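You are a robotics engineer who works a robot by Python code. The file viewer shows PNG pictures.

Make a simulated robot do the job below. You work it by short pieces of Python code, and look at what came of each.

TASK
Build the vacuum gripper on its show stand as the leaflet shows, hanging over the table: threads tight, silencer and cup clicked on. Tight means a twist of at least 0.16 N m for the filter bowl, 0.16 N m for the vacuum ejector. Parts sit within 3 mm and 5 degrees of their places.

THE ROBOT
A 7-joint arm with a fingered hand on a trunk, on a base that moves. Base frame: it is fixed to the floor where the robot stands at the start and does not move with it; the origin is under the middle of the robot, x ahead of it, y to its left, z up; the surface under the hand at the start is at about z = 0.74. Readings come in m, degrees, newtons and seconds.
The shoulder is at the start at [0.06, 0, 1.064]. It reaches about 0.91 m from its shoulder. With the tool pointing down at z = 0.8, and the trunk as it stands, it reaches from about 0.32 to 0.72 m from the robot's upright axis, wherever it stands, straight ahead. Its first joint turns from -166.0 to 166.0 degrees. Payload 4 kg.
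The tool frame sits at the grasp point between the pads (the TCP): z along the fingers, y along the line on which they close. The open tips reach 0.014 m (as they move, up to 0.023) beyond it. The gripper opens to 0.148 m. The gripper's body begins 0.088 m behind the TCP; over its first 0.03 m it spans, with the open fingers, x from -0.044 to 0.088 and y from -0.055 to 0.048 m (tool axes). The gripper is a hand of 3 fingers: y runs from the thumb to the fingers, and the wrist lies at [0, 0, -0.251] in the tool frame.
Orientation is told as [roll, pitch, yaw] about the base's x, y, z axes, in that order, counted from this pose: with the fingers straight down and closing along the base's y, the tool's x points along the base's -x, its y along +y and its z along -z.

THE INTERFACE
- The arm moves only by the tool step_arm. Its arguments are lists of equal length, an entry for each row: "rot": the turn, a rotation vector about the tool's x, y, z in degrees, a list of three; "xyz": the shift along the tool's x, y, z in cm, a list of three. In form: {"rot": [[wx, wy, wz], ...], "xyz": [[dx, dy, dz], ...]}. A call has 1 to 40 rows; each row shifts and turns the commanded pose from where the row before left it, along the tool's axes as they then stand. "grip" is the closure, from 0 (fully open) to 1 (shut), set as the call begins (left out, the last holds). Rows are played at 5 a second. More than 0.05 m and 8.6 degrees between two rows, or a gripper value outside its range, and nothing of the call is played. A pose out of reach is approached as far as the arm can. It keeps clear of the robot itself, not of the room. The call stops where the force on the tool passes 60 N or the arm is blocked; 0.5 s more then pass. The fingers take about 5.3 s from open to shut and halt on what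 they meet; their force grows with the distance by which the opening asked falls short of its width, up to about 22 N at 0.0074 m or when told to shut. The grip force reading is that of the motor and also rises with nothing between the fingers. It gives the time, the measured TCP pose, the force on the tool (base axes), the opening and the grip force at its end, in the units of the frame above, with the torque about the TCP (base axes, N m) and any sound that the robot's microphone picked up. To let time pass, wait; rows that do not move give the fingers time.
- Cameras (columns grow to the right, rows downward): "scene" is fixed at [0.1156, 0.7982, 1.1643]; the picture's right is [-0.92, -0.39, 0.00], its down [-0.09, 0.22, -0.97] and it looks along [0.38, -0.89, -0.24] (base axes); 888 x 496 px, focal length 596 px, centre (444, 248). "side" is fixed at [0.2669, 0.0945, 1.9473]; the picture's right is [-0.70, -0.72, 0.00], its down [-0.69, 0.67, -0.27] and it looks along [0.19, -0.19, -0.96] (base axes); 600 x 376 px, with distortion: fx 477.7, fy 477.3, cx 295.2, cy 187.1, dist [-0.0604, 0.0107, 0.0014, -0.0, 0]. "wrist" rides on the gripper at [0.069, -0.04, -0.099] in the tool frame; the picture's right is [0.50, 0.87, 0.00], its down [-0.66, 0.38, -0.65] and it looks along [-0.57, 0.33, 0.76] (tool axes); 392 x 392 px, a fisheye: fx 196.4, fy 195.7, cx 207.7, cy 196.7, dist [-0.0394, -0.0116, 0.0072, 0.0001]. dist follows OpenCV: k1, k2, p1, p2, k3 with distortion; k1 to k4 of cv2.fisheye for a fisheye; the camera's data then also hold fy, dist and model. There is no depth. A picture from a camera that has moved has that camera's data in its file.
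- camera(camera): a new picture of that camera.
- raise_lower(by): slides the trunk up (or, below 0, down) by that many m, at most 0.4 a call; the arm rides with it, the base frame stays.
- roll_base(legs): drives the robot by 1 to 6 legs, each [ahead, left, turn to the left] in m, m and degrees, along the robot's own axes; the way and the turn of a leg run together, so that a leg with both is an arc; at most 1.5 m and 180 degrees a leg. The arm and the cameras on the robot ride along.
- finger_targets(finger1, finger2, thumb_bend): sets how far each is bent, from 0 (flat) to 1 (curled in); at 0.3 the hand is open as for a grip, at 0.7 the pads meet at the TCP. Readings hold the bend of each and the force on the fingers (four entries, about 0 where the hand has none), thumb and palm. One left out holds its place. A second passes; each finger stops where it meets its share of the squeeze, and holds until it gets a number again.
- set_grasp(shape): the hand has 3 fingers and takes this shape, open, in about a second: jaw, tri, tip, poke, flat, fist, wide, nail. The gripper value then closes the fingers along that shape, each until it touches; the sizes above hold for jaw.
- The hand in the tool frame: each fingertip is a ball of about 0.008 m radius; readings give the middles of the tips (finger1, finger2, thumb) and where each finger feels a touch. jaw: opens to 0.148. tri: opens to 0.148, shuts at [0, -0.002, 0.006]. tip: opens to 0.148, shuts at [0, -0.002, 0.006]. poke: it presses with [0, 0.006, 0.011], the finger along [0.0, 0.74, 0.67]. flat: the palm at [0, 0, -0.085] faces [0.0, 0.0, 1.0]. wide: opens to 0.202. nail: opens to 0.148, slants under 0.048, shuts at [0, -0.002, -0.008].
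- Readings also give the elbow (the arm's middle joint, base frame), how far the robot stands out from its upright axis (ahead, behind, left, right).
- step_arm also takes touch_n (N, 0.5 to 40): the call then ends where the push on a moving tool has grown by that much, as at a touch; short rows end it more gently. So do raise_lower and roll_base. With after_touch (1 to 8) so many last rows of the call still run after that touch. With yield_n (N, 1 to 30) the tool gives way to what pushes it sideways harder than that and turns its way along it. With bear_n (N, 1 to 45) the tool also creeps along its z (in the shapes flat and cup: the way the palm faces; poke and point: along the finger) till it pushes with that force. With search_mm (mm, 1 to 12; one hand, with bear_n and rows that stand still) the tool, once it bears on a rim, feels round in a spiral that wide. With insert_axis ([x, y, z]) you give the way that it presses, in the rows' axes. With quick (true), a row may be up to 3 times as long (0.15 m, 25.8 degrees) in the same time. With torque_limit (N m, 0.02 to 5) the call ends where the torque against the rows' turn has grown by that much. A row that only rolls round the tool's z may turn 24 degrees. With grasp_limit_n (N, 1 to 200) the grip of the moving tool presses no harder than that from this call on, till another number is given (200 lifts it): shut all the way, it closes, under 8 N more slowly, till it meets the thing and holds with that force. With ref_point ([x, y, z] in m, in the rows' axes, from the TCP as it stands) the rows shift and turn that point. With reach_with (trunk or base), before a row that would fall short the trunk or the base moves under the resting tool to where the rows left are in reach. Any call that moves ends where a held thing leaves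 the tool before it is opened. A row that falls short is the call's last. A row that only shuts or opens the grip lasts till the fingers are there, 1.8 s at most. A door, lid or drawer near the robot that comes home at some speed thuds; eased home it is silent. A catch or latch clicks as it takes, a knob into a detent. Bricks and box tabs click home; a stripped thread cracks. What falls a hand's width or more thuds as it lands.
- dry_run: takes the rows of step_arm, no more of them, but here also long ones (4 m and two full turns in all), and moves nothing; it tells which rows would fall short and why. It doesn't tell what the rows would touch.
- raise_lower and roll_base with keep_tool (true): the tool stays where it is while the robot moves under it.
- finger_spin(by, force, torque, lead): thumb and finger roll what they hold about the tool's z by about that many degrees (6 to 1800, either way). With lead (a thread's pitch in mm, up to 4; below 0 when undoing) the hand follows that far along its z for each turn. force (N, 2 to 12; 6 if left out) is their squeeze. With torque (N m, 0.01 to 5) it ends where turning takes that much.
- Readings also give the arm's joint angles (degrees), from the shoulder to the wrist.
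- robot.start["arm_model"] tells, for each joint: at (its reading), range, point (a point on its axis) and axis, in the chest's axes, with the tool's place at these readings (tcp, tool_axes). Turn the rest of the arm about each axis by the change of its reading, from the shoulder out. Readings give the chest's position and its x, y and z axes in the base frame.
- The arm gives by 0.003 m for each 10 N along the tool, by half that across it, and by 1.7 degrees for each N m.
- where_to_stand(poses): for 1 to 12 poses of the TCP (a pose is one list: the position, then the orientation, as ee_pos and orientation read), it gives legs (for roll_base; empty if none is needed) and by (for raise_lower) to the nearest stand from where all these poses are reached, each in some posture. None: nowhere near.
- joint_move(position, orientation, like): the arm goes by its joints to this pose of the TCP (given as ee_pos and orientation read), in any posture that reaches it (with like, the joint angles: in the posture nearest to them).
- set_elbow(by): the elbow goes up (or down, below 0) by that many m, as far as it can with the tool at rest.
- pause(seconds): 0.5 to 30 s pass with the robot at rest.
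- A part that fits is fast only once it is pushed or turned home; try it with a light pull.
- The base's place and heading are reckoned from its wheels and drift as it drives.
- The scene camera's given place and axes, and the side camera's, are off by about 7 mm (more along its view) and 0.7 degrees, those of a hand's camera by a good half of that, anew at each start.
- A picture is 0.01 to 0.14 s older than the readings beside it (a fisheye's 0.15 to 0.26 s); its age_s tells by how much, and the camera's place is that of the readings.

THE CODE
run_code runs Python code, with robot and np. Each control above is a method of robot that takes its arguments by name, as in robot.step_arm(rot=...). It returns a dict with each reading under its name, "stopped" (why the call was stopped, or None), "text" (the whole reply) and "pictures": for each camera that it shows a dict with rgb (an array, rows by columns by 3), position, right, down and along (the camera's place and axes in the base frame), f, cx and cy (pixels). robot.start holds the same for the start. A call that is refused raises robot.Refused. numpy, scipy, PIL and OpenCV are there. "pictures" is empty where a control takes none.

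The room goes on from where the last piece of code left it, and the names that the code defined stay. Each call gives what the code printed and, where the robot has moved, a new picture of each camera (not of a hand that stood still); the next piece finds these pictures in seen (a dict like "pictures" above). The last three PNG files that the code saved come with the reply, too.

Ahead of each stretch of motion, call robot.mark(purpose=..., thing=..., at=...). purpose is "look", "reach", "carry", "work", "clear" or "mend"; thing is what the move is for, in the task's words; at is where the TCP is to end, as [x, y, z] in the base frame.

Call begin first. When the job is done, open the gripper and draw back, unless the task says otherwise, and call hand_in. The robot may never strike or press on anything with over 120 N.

Request:
begin()

```text
The code runs in /workdir/runs/start0.
t: 0.0
ee_pos: [0.4387, 0.0592, 1.1856]
orientation: [0.0, -0.1, -0.1]
ft_force: [-0.4, 0.5, -0.2]
ft_torque: [-0.01, 0.01, 0.0]
gripper_width: 0.1477
finger_force: 0.1
shape: jaw
bend: [0.3, 0.3, 0.3]
finger forces: [0.0, 0.1, 0.1, 0.1, 0.0, 0.0]
fingertips: [[0.0709, 0.0416, 0.0056], [-0.0713, 0.0411, 0.0058], [0.001, -0.0823, 0.0063]]
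joint angles: [24.6, 5.0, 36.3, 85.3, -3.0, 90.6, -78.3]
elbow: [0.1202, -0.005, 1.4004]
trunk travel left (down, up): [-0.499, 0.091]
robot x, y, heading: [0.0004, 0.0002, 0.1]
stands out: [0.522, 0.285, 0.32, 0.261]
chest position: [0.0004, -0.0003, 1.0646]
chest axes: [[1.0, 0.0, 0.0], [0.0, 1.0, -0.0001], [0.0, 0.0001, 1.0]]
at 0 s; pictures: scene, wrist, side
```

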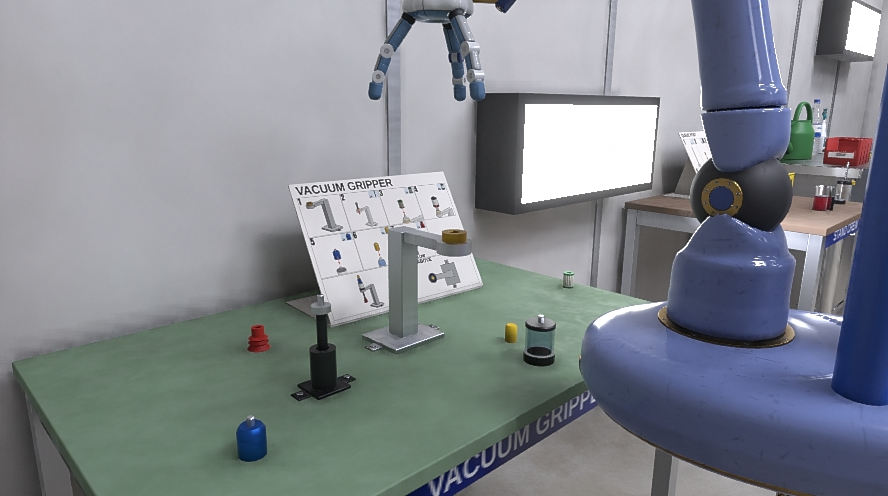

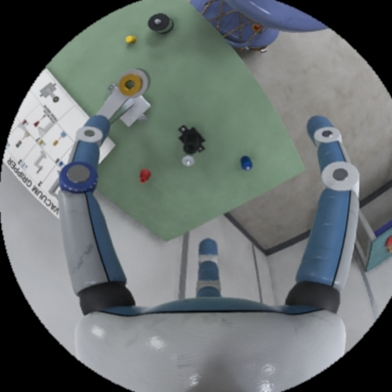

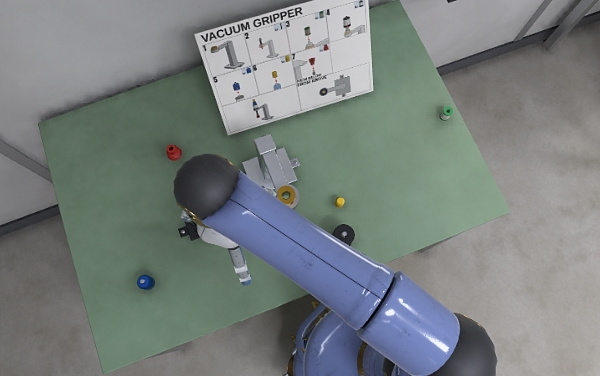

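```python
import numpy as np, cv2, os
from PIL import Image
print(os.getcwd())
S=robot.start
print(S.keys())
for k,v in S['pictures'].items():
    print(k,{a:(b if a!='rgb' else b.shape) for a,b in v.items()})
print(S['arm_model'])
def crop(img,box,s,name):
    x0,y0,x1,y1=box
    im=Image.fromarray(np.asarray(img).astype(np.uint8)).crop(box).resize((int((x1-x0)*s),int((y1-y0)*s)),Image.LANCZOS)
    im.save(name)
crop(S['pictures']['scene']['rgb'],(280,160,500,340),6,'a.png')
crop(S['pictures']['side']['rgb'],(190,0,390,140),7,'b.png')
crop(S['pictures']['wrist']['rgb'],(0,60,130,220),7,'c.png')
```

```text
/workdir/runs/start0
dict_keys(['stopped', 'text', 't', 'ee_pos', 'orientation', 'ft_force', 'ft_torque', 'gripper_width', 'finger_force', 'shape', 'bend', 'finger forces', 'fingertips', 'joint angles', 'elbow', 'trunk travel left (down, up)', 'robot x, y, heading', 'stands out', 'chest position', 'chest axes', 'pictures', 'arm_model'])
scene {'position': array([0.1156, 0.7982, 1.1643]), 'right': array([-0.9209, -0.3897,  0.    ]), 'down': array([-0.092 ,  0.2174, -0.9717]), 'along': array([ 0.3787, -0.8949, -0.2361]), 'f': 595.7, 'cx': 444.0, 'cy': 248.0, 'age_s': 0.068, 'rgb': (496, 888, 3)}
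wrist {'position': array([0.3696, 0.0189, 1.2854]), 'right': array([-0.4996,  0.8662,  0.0011]), 'down': array([0.6552, 0.377 , 0.6547]), 'along': array([ 0.5667,  0.3278, -0.7559]), 'f': 196.4, 'cx': 207.7, 'cy': 196.7, 'fy': 195.7, 'dist': array([-0.0394, -0.0116,  0.0072,  0.0001]), 'model': 'fisheye', 'age_s': 0.155, 'rgb': (392, 392, 3)}
side {'position': array([0.2669, 0.0945, 1.9473]), 'right': array([-0.6965, -0.7175,  0.    ]), 'down': array([-0.6907,  0.6705, -0.2707]), 'along': array([ 0.1942, -0.1886, -0.9627]), 'f': 477.7, 'cx': 295.2, 'cy': 187.1, 'fy': 477.3, 'dist': array([-0.0604,  0.0107,  0.0014, -0.    ,  0.    ]), 'model': 'radial', 'age_s': 0.082, 'rgb': (376, 600, 3)}
{'at': [24.57, 5.03, 36.34, 85.31, -2.95, 90.6, -78.35], 'range': [[-164.0, 164.0], [-84.0, 118.0], [-147.0, 147.0], [2.0, 147.0], [-164.0, 164.0], [-115.0, 115.0], [-172.0, 172.0]], 'point': [[0.06, -0.0001, -0.1617], [0.06, -0.0001, 0.0002], [0.068, -0.0038, 0.1008], [0.1224, -0.0049, 0.3329], [0.2238, 0.014, 0.3705], [0.4392, 0.0584, 0.373], [0.4392, 0.0584, 0.303]], 'axis': [[0.0, 0.0001, -1.0], [0.4159, 0.9094, 0.0001], [0.0797, -0.0365, 0.9961], [-0.2019, 0.978, 0.052], [0.9794, 0.2016, 0.011], [-0.2016, 0.9795, 0.0005], [0.0004, 0.0006, -1.0]], 'slides': [False, False, False, False, False, False, False], 'tcp': [0.4393, 0.0585, 0.1223], 'tool_axes': [[-1.0, 0.0004, -0.0004], [0.0004, 1.0, 0.0006], [0.0004, 0.0006, -1.0]]}
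at 0 s; pictures: a.png, b.png, c.png
```

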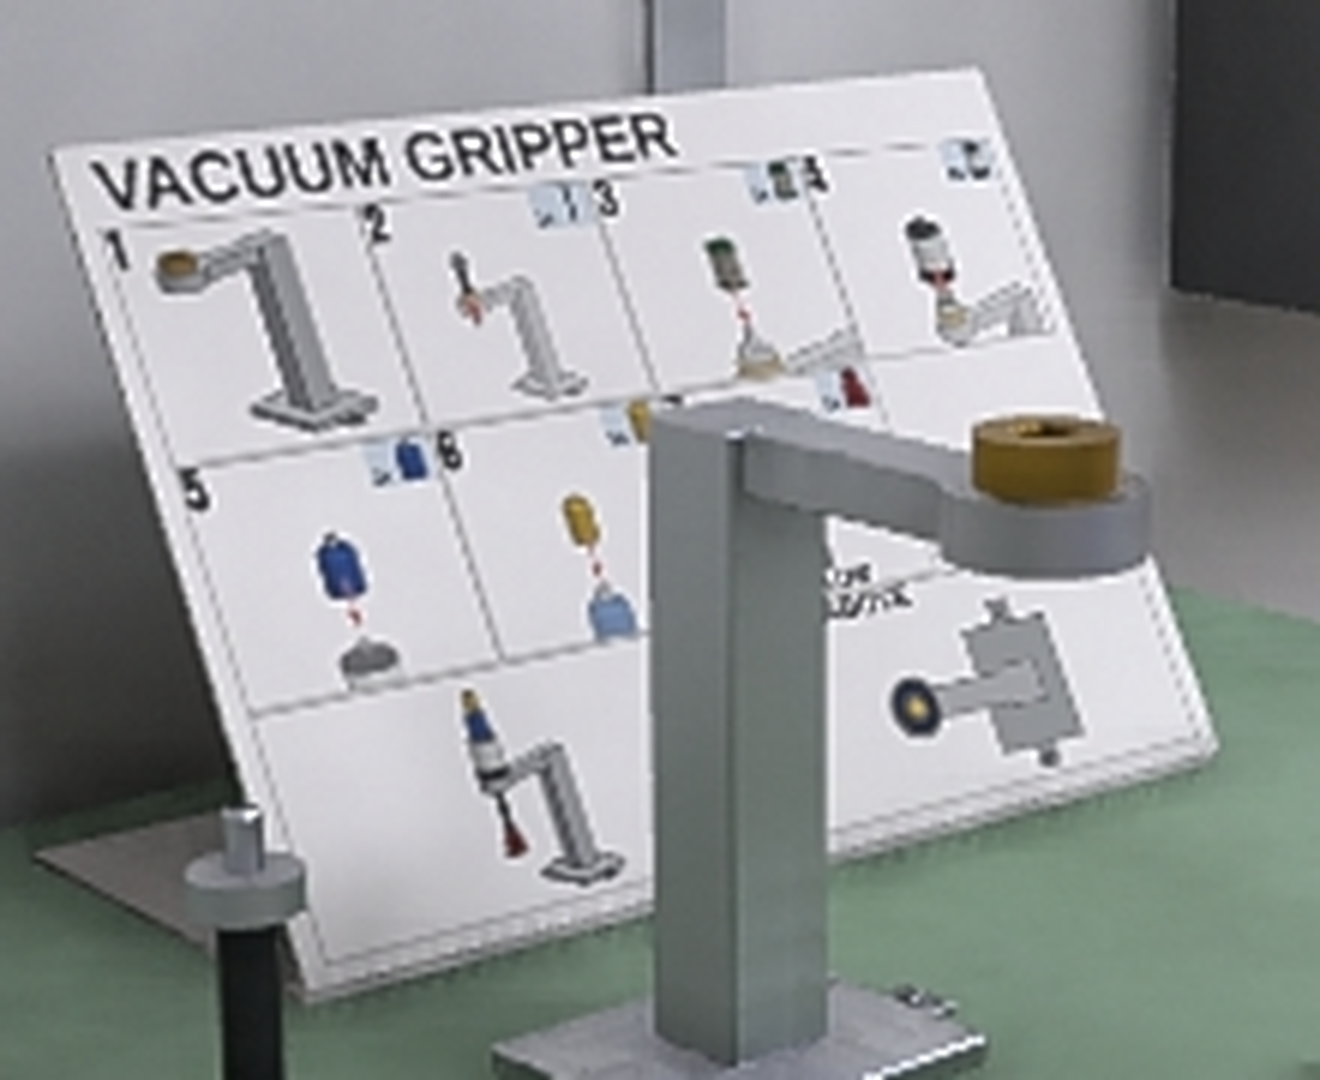

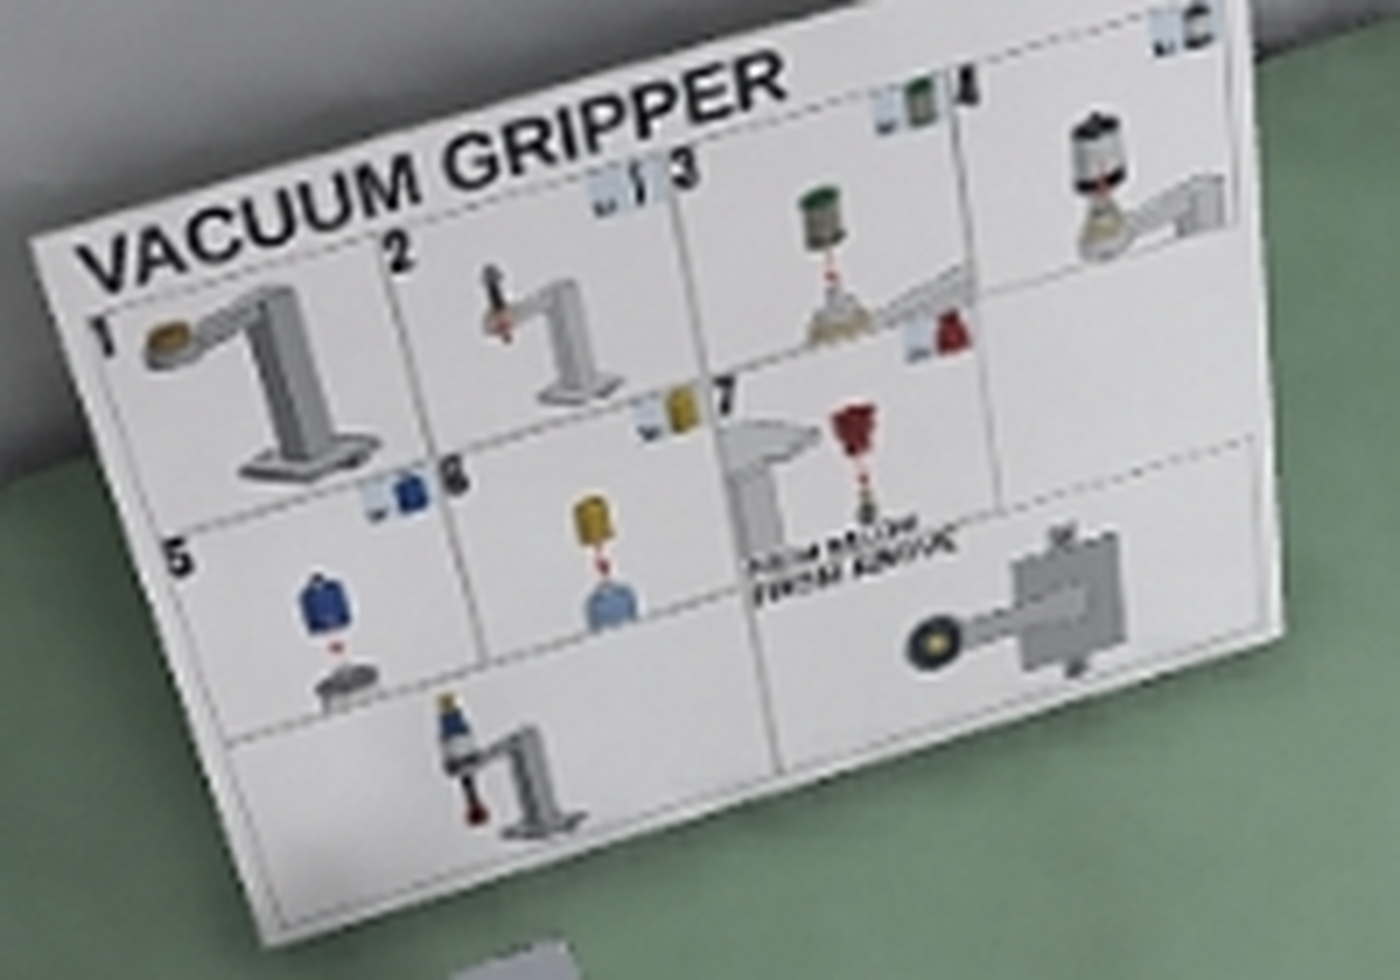

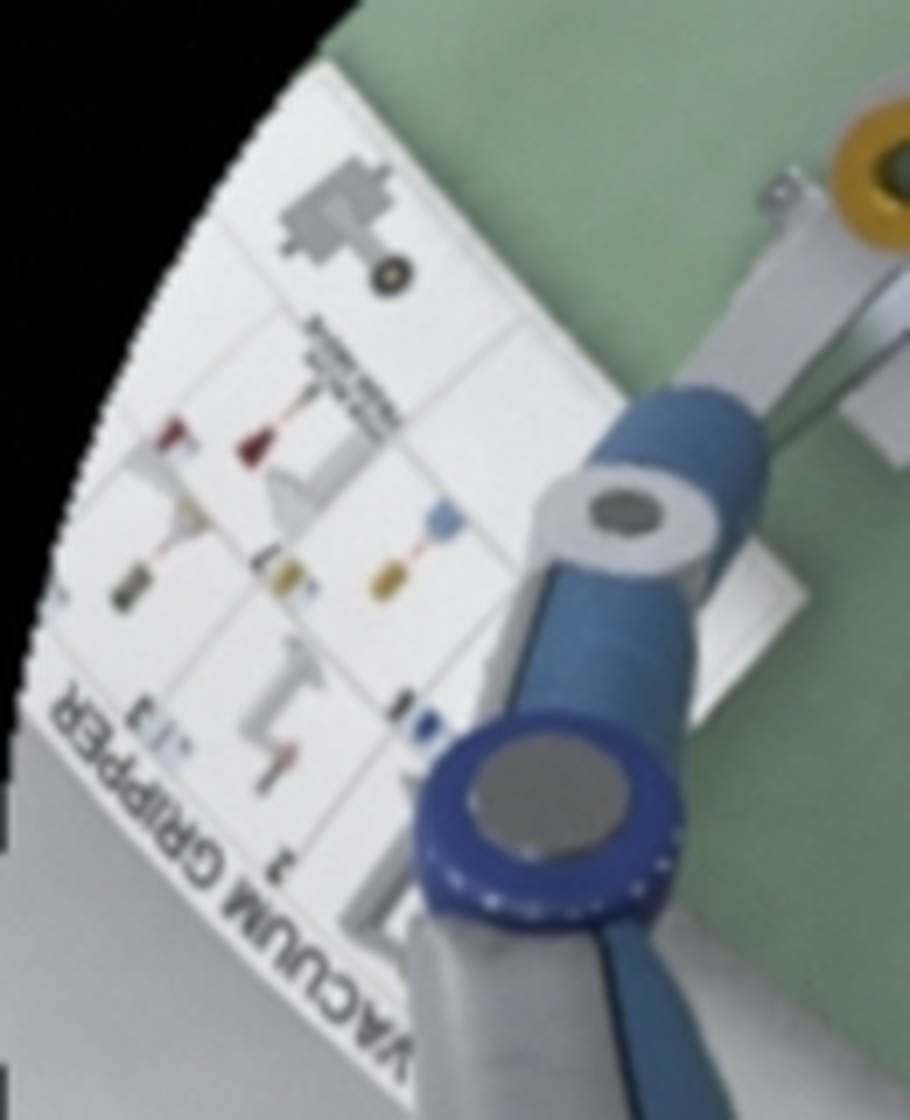

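```python
def avg(cam,n=8):
    acc=None
    for i in range(n):
        r=robot.camera(camera=cam)
        p=r['pictures'][cam]
        acc=p['rgb'].astype(float) if acc is None else acc+p['rgb']
    p=dict(p); p['rgb']=acc/n
    return p,r
P0={}
for c in ['scene','side','wrist']:
    P0[c],r=avg(c)
print(r['text'])
from PIL import ImageDraw
def cropg(img,box,s,name=None,step=10,pts=None):
    x0,y0,x1,y1=box
    im=Image.fromarray(np.clip(np.asarray(img),0,255).astype(np.uint8)).crop(box).resize((int((x1-x0)*s),int((y1-y0)*s)),Image.BICUBIC)
    d=ImageDraw.Draw(im)
    for x in range((x0//step+1)*step,x1,step):
        d.line([((x-x0)*s,0),((x-x0)*s,8)],fill=(255,0,0)); d.text(((x-x0)*s+2,8),str(x),fill=(255,255,0))
    for y in range((y0//step+1)*step,y1,step):
        d.line([(0,(y-y0)*s),(8,(y-y0)*s)],fill=(255,0,0)); d.text((10,(y-y0)*s-4),str(y),fill=(255,255,0))
    if pts is not None:
        for p in pts:
            u,v=(p[0]-x0)*s,(p[1]-y0)*s
            d.ellipse([u-1,v-1,u+1,v+1],fill=(255,0,255))
    if name: im.save(name)
    return im
cropg(P0['scene']['rgb'],(220,280,380,480),6,'a.png')
cropg(P0['scene']['rgb'],(420,215,600,375),7,'b.png')
cropg(P0['wrist']['rgb'],(100,0,280,200),6,'c.png')
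```

```text
taken
at 0 s; pictures: a.png, b.png, c.png
```

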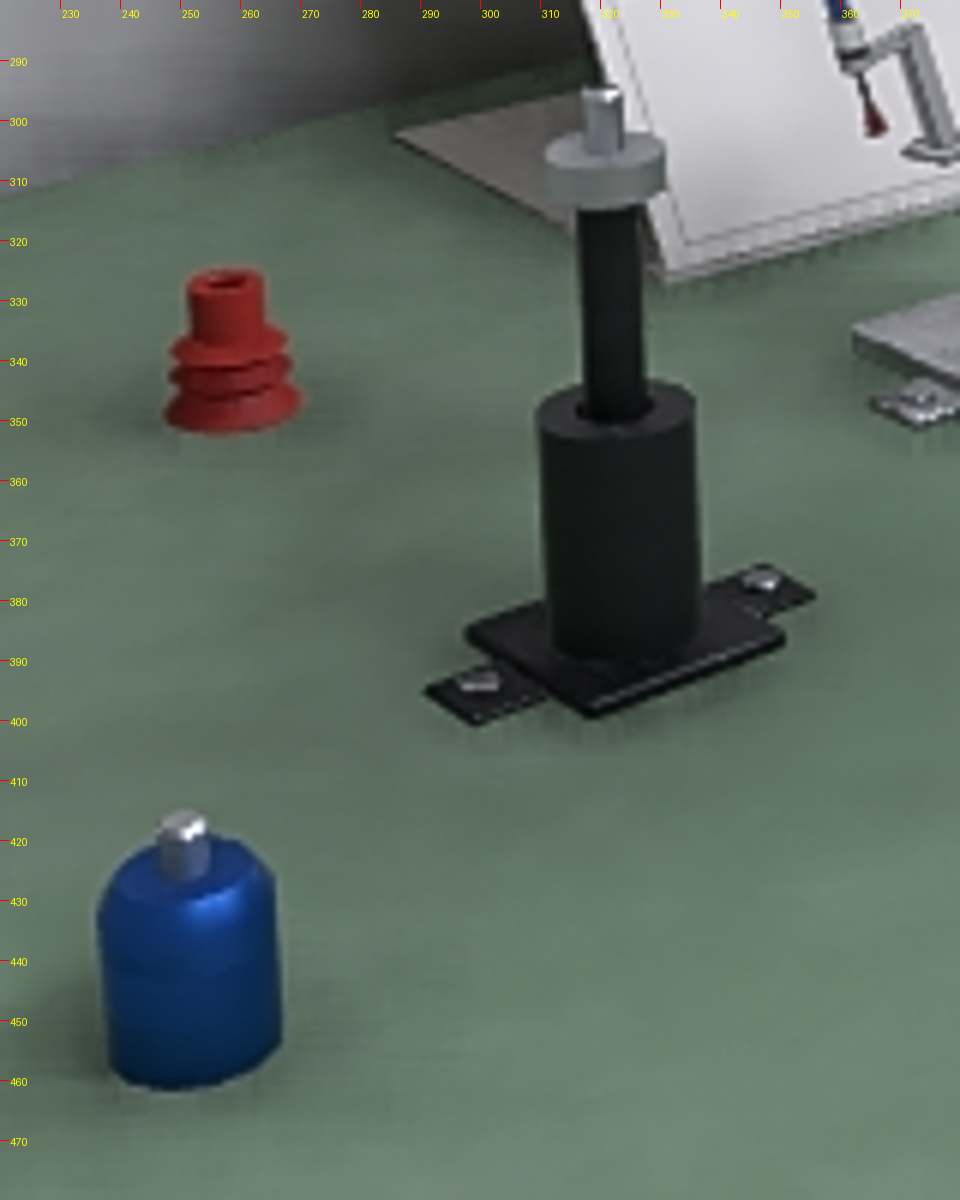

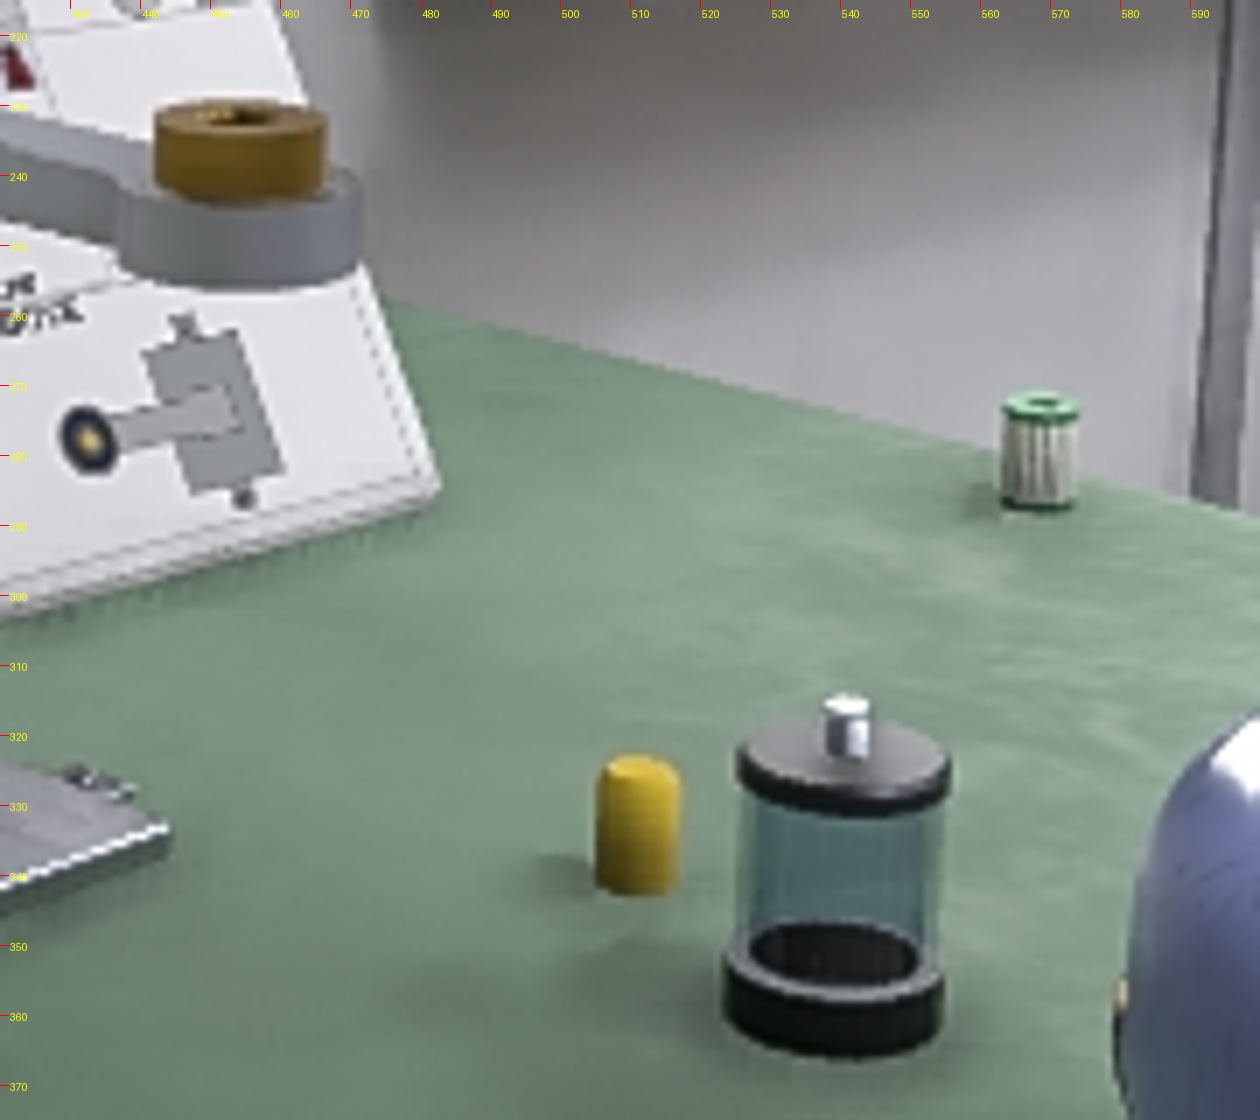

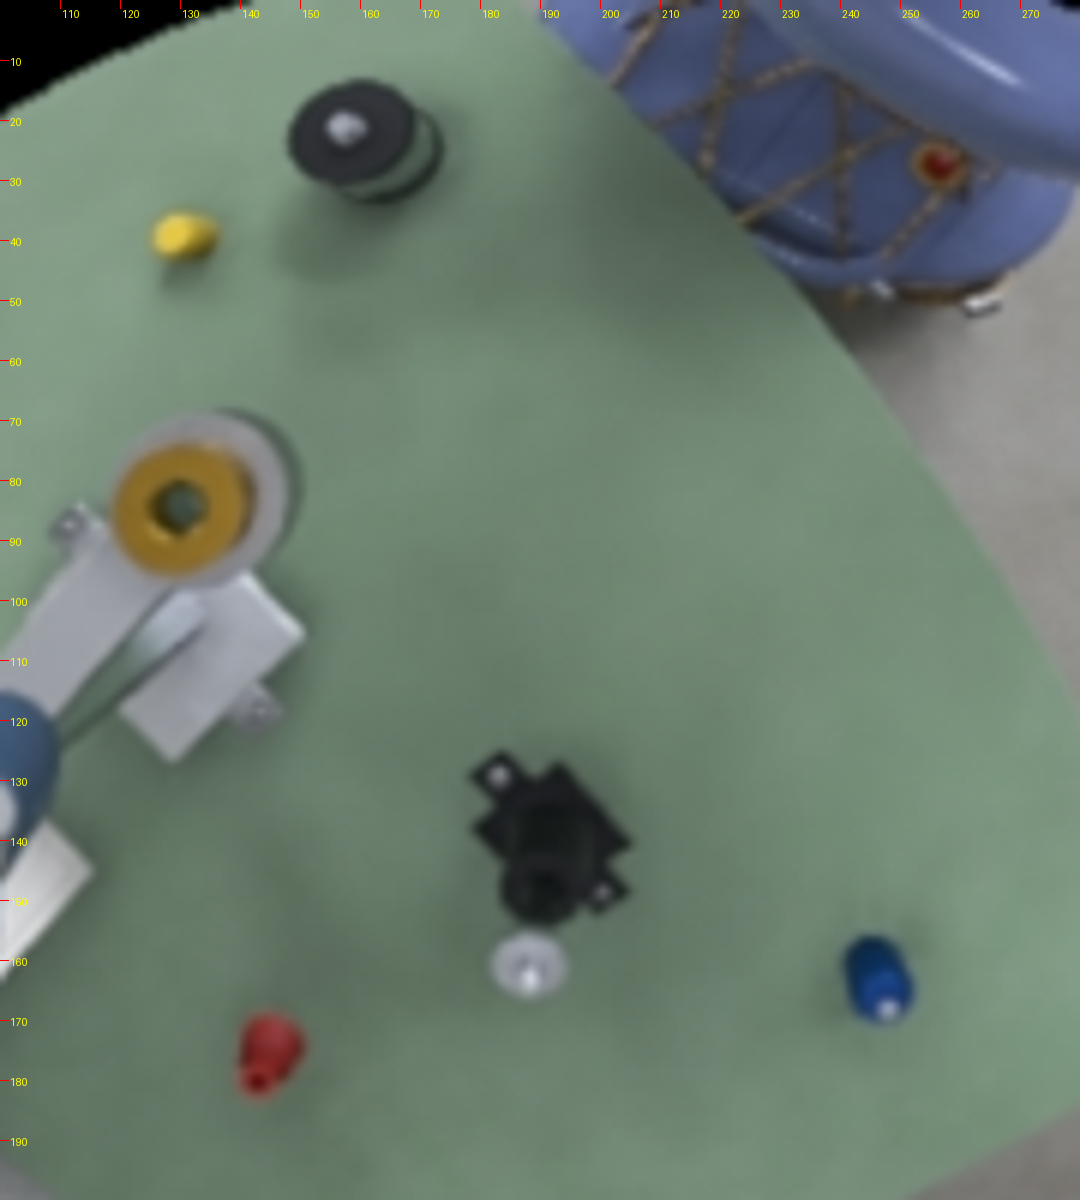

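```python
cropg(P0['side']['rgb'],(230,120,380,260),8,'a.png')
cropg(P0['side']['rgb'],(120,130,230,300),7,'b.png')
cropg(P0['side']['rgb'],(400,80,520,230),7,'c.png')
```

```text
at 0 s; pictures: a.png, b.png, c.png
```

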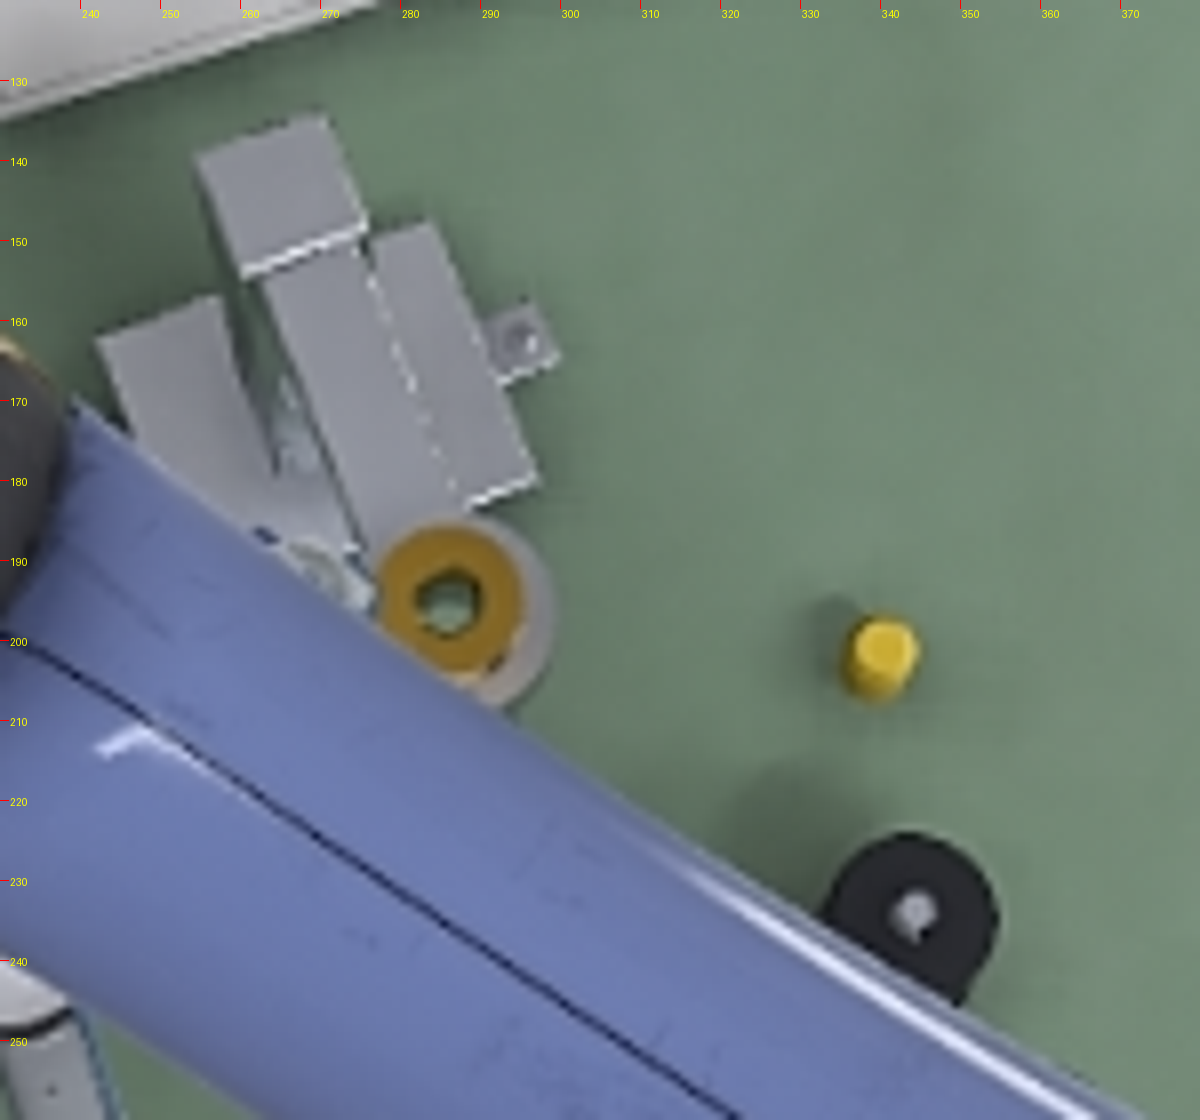

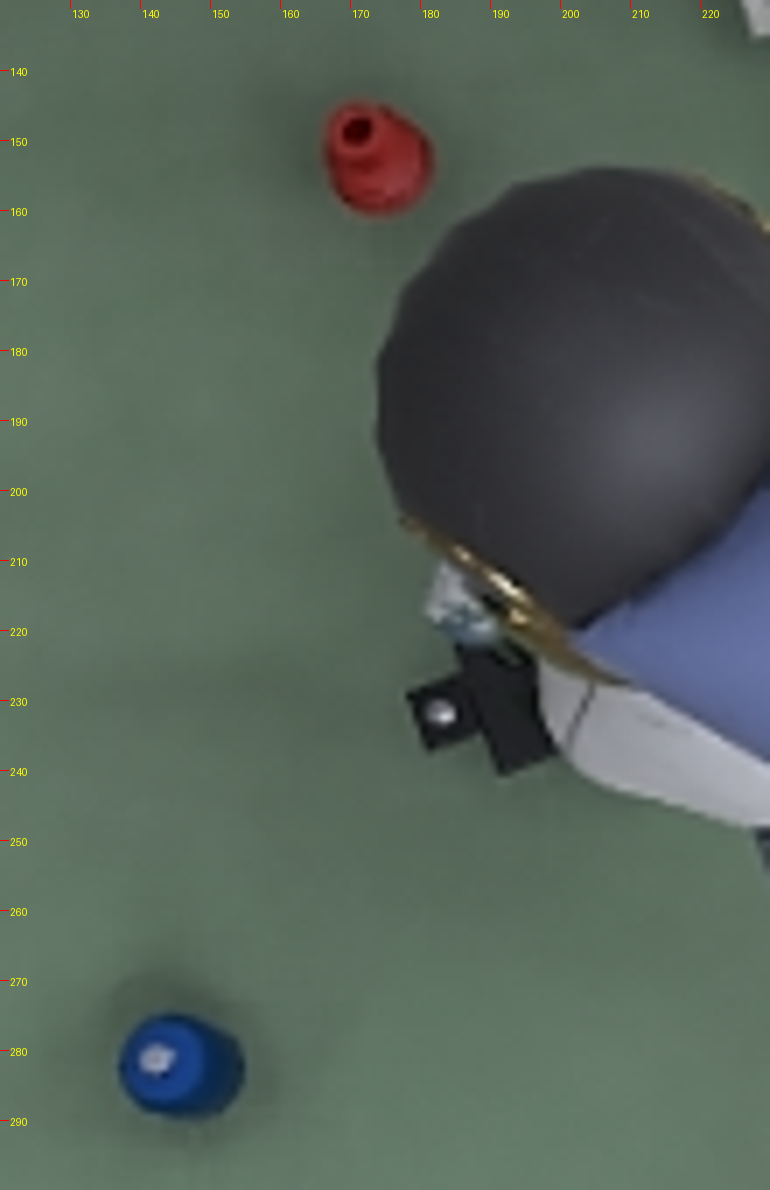

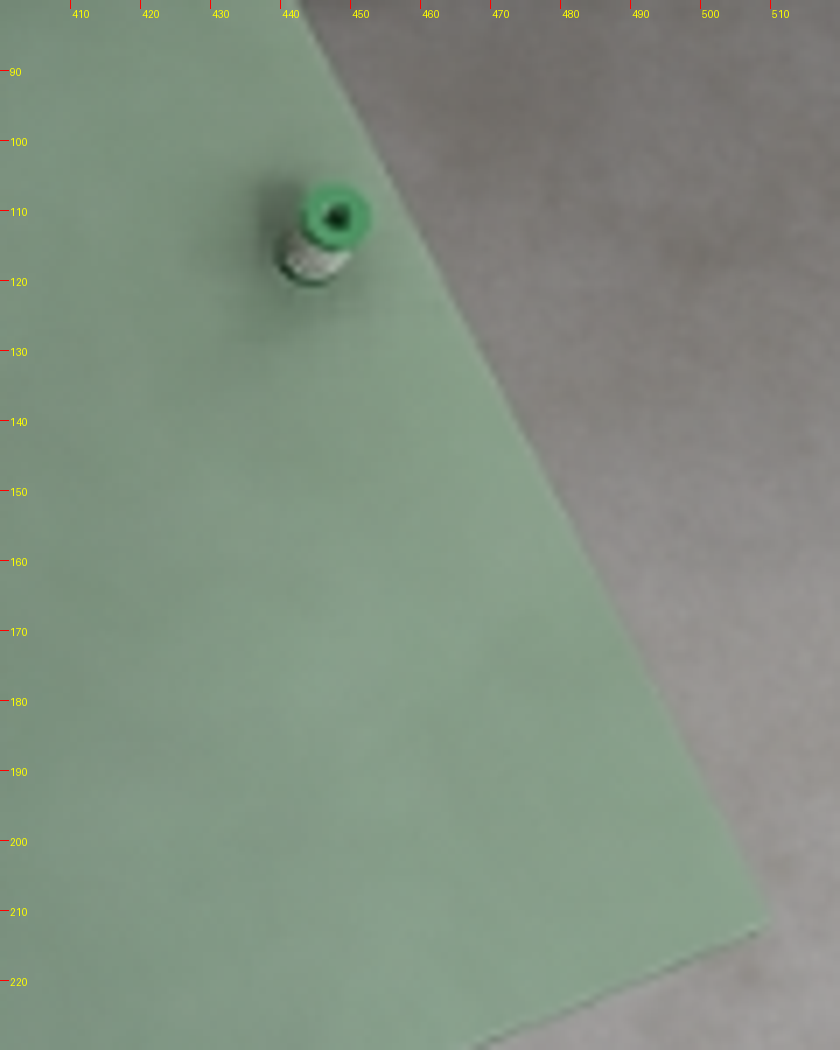

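```python
def hcat(ims,name):
    W=sum(i.width for i in ims);H=max(i.height for i in ims)
    o=Image.new('RGB',(W,H));x=0
    for i in ims: o.paste(i,(x,0)); x+=i.width
    o.save(name)
for c in ['scene','side','wrist']:
    P0[c],r=avg(c,16)
hcat([cropg(P0['side']['rgb'],(270,178,304,212),20,step=5),cropg(P0['wrist']['rgb'],(114,66,152,104),18,step=5)],'a.png')
g=lambda im,gm=0.5:255*(np.clip(im,0,255)/255)**gm
hcat([cropg(g(P0['scene']['rgb']),(295,288,350,395),10,step=5),cropg(g(P0['wrist']['rgb']),(172,120,212,172),20,step=5)],'b.png')
cropg(P0['scene']['rgb'],(355,0,525,110),8,'c.png')
```

```text
at 0 s; pictures: a.png, b.png, c.png
```

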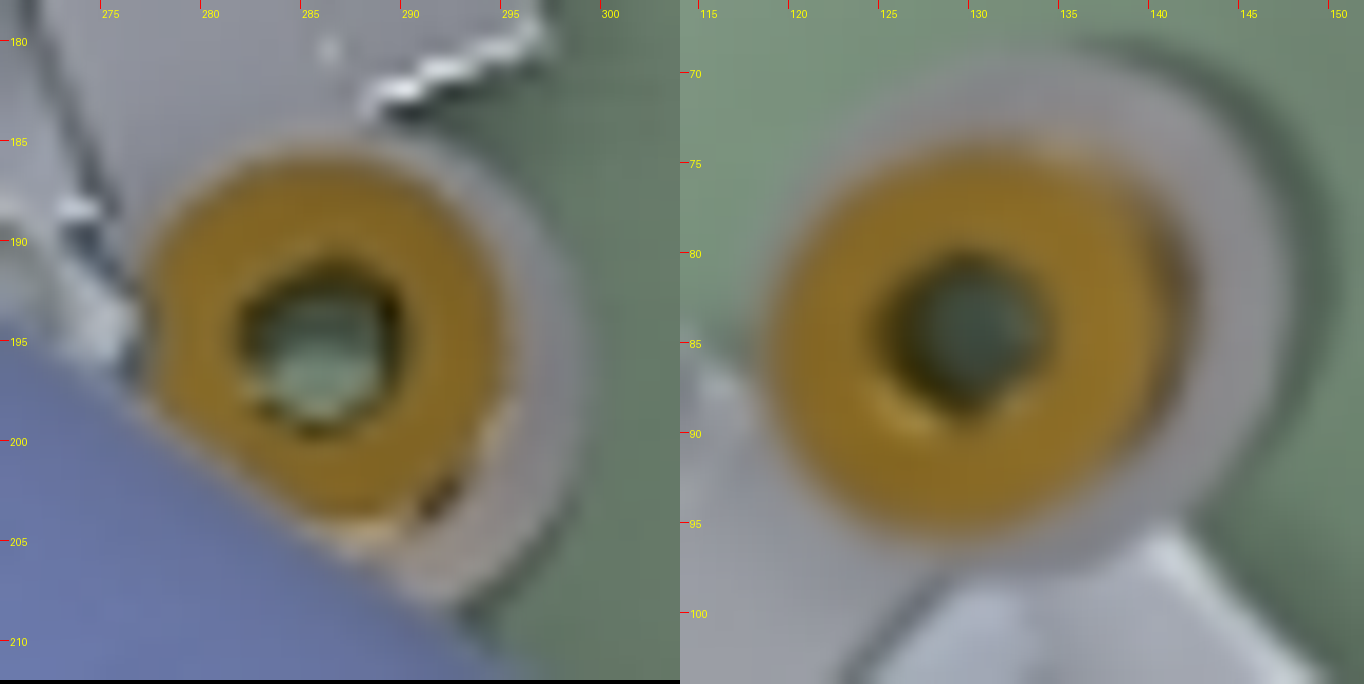

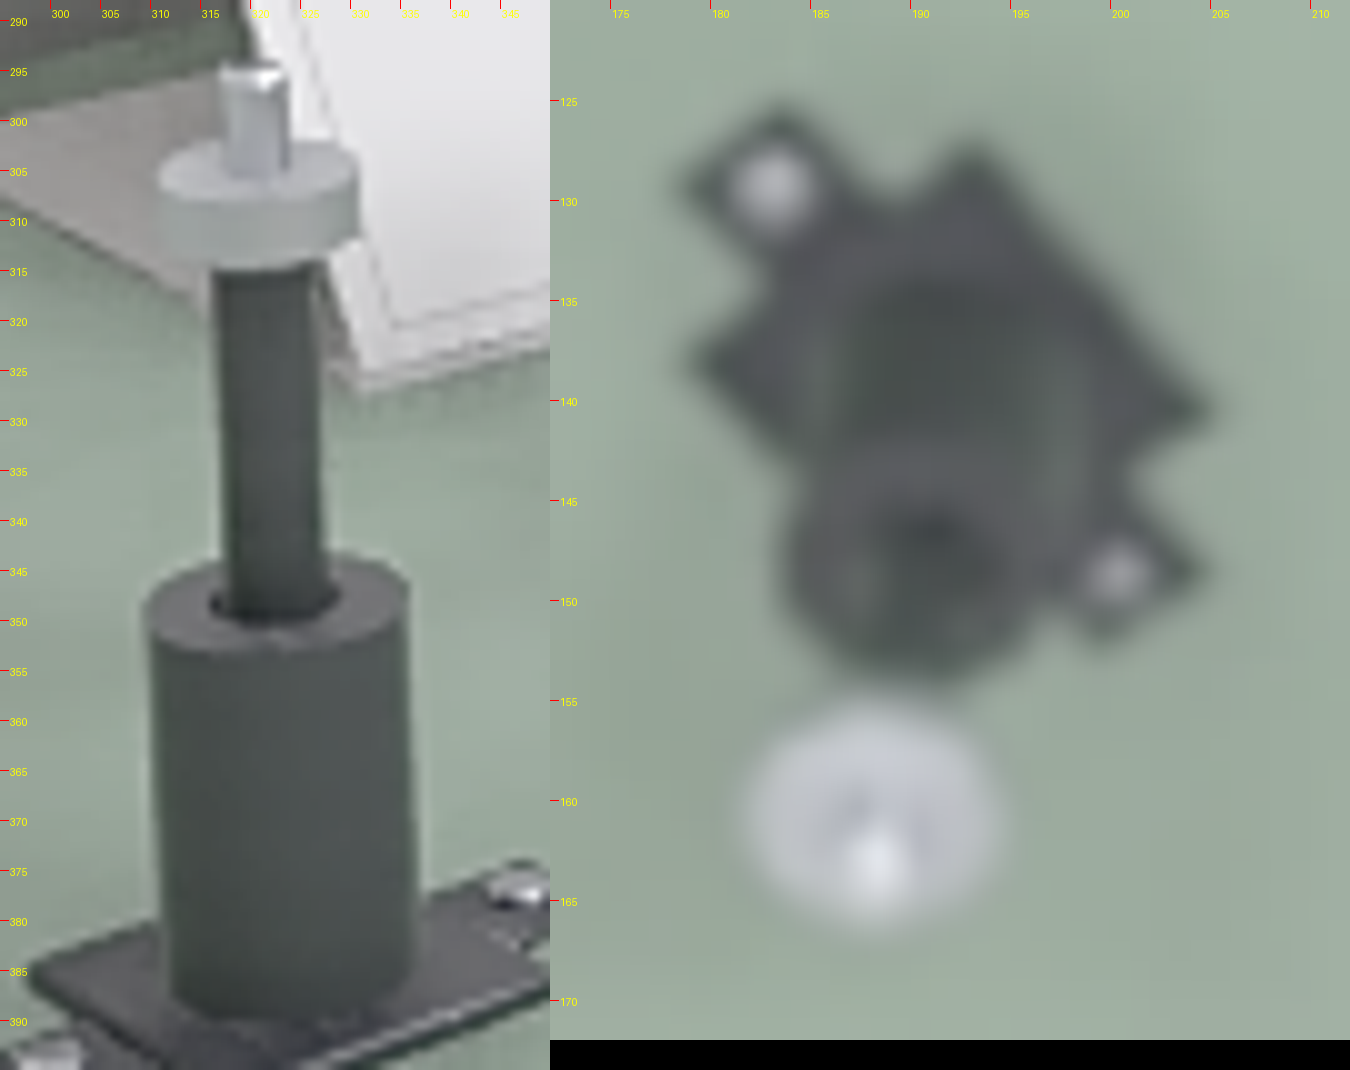

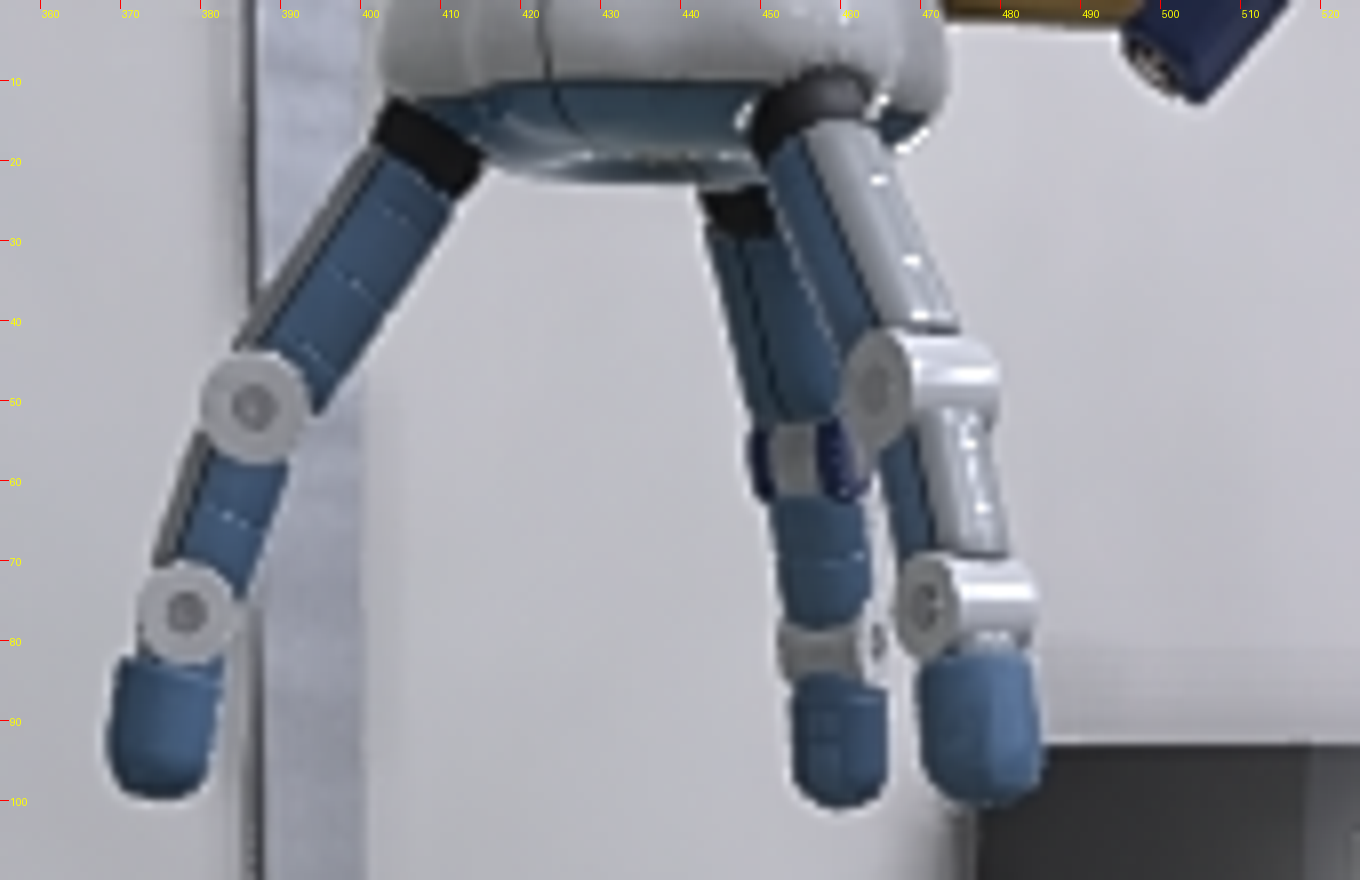

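```python
from scipy.spatial.transform import Rotation as Rot
from scipy.optimize import least_squares
np.set_printoptions(precision=4,suppress=True,linewidth=150)
R0=np.diag([-1.,1,-1])
def Rof(o): return Rot.from_euler('xyz',o,degrees=True).as_matrix()@R0
def oof(R): return Rot.from_matrix(R@R0.T).as_euler('xyz',degrees=True)
def camR(p): 
    M=np.stack([p['right'],p['down'],p['along']],1)
    return Rot.from_matrix(M).as_matrix()
CORR={'scene':np.zeros(6),'side':np.zeros(6),'wrist':np.zeros(6)}
def cname(p): return 'wrist' if p.get('model')=='fisheye' else ('side' if p.get('model')=='radial' else 'scene')
def campose(p,corr=None):
    c=(corr or CORR)[cname(p)]
    R=camR(p)
    return p['position']+R@c[:3], R@Rot.from_rotvec(c[3:6]).as_matrix()
def projc(p,Xc):
    Xc=np.atleast_2d(Xc)
    n=cname(p)
    if n=='wrist':
        r=np.hypot(Xc[:,0],Xc[:,1]);th=np.arctan2(r,Xc[:,2]);k=p['dist']
        td=th*(1+k[0]*th**2+k[1]*th**4+k[2]*th**6+k[3]*th**8)
        x=Xc[:,0]/np.maximum(r,1e-12)*td;y=Xc[:,1]/np.maximum(r,1e-12)*td
    else:
        x=Xc[:,0]/Xc[:,2];y=Xc[:,1]/Xc[:,2]
        if n=='side':
            k1,k2,p1,p2,k3=p['dist'];r2=x*x+y*y;f=1+k1*r2+k2*r2**2+k3*r2**3
            x,y=x*f+2*p1*x*y+p2*(r2+2*x*x),y*f+p1*(r2+2*y*y)+2*p2*x*y
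    return np.stack([p['cx']+p['f']*x,p['cy']+p.get('fy',p['f'])*y],1)
def proj(p,X,corr=None):
    t,R=campose(p,corr)
    return projc(p,(np.atleast_2d(X)-t)@R)
def ray(p,uv):
    t,R=campose(p)
    def d(a):
        th=np.hypot(*a)+1e-12
        return np.array([a[0]/th*np.sin(th),a[1]/th*np.sin(th),np.cos(th)])
    s=least_squares(lambda a:projc(p,d(a))[0]-uv,[(uv[0]-p['cx'])/p['f']*.9,(uv[1]-p['cy'])/p['f']*.9])
    return t,R@d(s.x)
def onz(p,uv,z):
    t,d=ray(p,np.array(uv,float));return t+d*(z-t[2])/d[2]
def tri(obs):
    A=np.zeros((3,3));b=np.zeros(3)
    for p,uv in obs:
        t,d=ray(p,np.array(uv,float));M=np.eye(3)-np.outer(d,d);A+=M;b+=M@t
    return np.linalg.solve(A,b)
sc,sd,w0=P0['scene'],P0['side'],P0['wrist']
OBS={
'bush':[(sc,(454.3,231.5)),(sd,(286.0,194.9)),(w0,(129.5,85.2))],
'stemtop':[(sc,(320.3,295.0)),(w0,(188.3,163.3))],
'cuptop':[(sc,(257.6,326.8)),(sd,(170.9,148.4)),(w0,(142.8,180.1))],
'ejtop':[(sc,(250.4,416.8)),(sd,(142.0,281.1)),(w0,(248.0,168.3))],
'bowltop':[(sc,(541.0,315.4)),(sd,(344.6,233.7)),(w0,(157.0,21.0))],
'siltop':[(sc,(511.2,324.5)),(sd,(340.7,201.0)),(w0,(128.6,39.1))],
'filttop':[(sc,(568.7,272.5)),(sd,(448.0,110.7))],
'hs1':[(sc,(299.8,393.3)),(sd,(183.0,231.6)),(w0,(200.4,148.6))],
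'hs2':[(sc,(346.8,376.3)),(w0,(183.2,129.2))],
'ss1':[(sc,(373.3,346.8)),(w0,(143.2,118.4))],
'ss2':[(sc,(432.0,325.7)),(sd,(295.2,162.5)),(w0,(111.7,87.4))],
}
for k,o in OBS.items():
    X=tri(o);print(k,X,[np.round(proj(p,X)[0]-uv,1) for p,uv in o])
def tipsW(r):
    R=Rof(r['orientation']);return np.array(r['ee_pos'])+np.array(r['fingertips'])@R.T
T=tipsW(S);print(T);print(proj(sc,T));print(proj(sd,T));print(proj(w0,T))
hcat([cropg(sd['rgb'],(225,245,265,295),14,step=5,pts=proj(sd,T)),cropg(w0['rgb'],(70,100,130,160),11,pts=proj(w0,T))],'a.png')
hcat([cropg(w0['rgb'],(295,100,355,160),11,pts=proj(w0,T)),cropg(w0['rgb'],(180,225,240,285),11,pts=proj(w0,T))],'b.png')
```

```text
bush [ 0.4652 -0.0746  0.9632] [array([1., 0.]), array([ 1.3, -0.3]), array([0.9, 2. ])]
stemtop [0.6037 0.1009 0.889 ] [array([2.5, 1.4]), array([-0.2,  1.8])]
cuptop [0.7993 0.0204 0.7807] [array([0.3, 1.4]), array([ 2.5, -0.2]), array([0.6, 2.1])]
ejtop [0.5852 0.2886 0.7924] [array([0.5, 2.4]), array([ 2.7, -1. ]), array([0.9, 2.3])]
bowltop [ 0.3294 -0.1321  0.8209] [array([ 2.2, -0.5]), array([ 0.5, -0.6]), array([0.5, 1.5])]
siltop [ 0.3977 -0.1947  0.7722] [array([ 2.4, -0.3]), array([ 0.4, -0.6]), array([0.5, 1.5])]
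filttop [ 0.373  -0.5814  0.7709] [array([1., 0.]), array([-0.7, -0.4])]
hs1 [0.6216 0.1419 0.7468] [array([1.5, 1.6]), array([ 2.1, -0.7]), array([0.8, 2.3])]
hs2 [0.5882 0.0624 0.7458] [array([2.7, 1. ]), array([-0.2,  1.5])]
ss1 [ 0.6107 -0.0613  0.7434] [array([2.5, 0.8]), array([-0.2,  1.5])]
ss2 [ 0.5555 -0.1908  0.7467] [array([1.8, 0.2]), array([ 1.4, -0.1]), array([0.5, 2.1])]
[[ 0.3679  0.1009  1.1799]
 [ 0.5101  0.1002  1.1799]
 [ 0.4376 -0.0231  1.1793]]
[[476.7901  89.9332]
 [373.4311  90.8386]
 [460.4478  92.4978]]
[[248.0054 276.6374]
 [189.9282 213.5486]
 [274.4512 193.8063]]
[[319.1067 135.956 ]
 [207.8057 251.4659]
 [ 97.6607 133.2566]]
at 0 s; pictures: a.png, b.png
```

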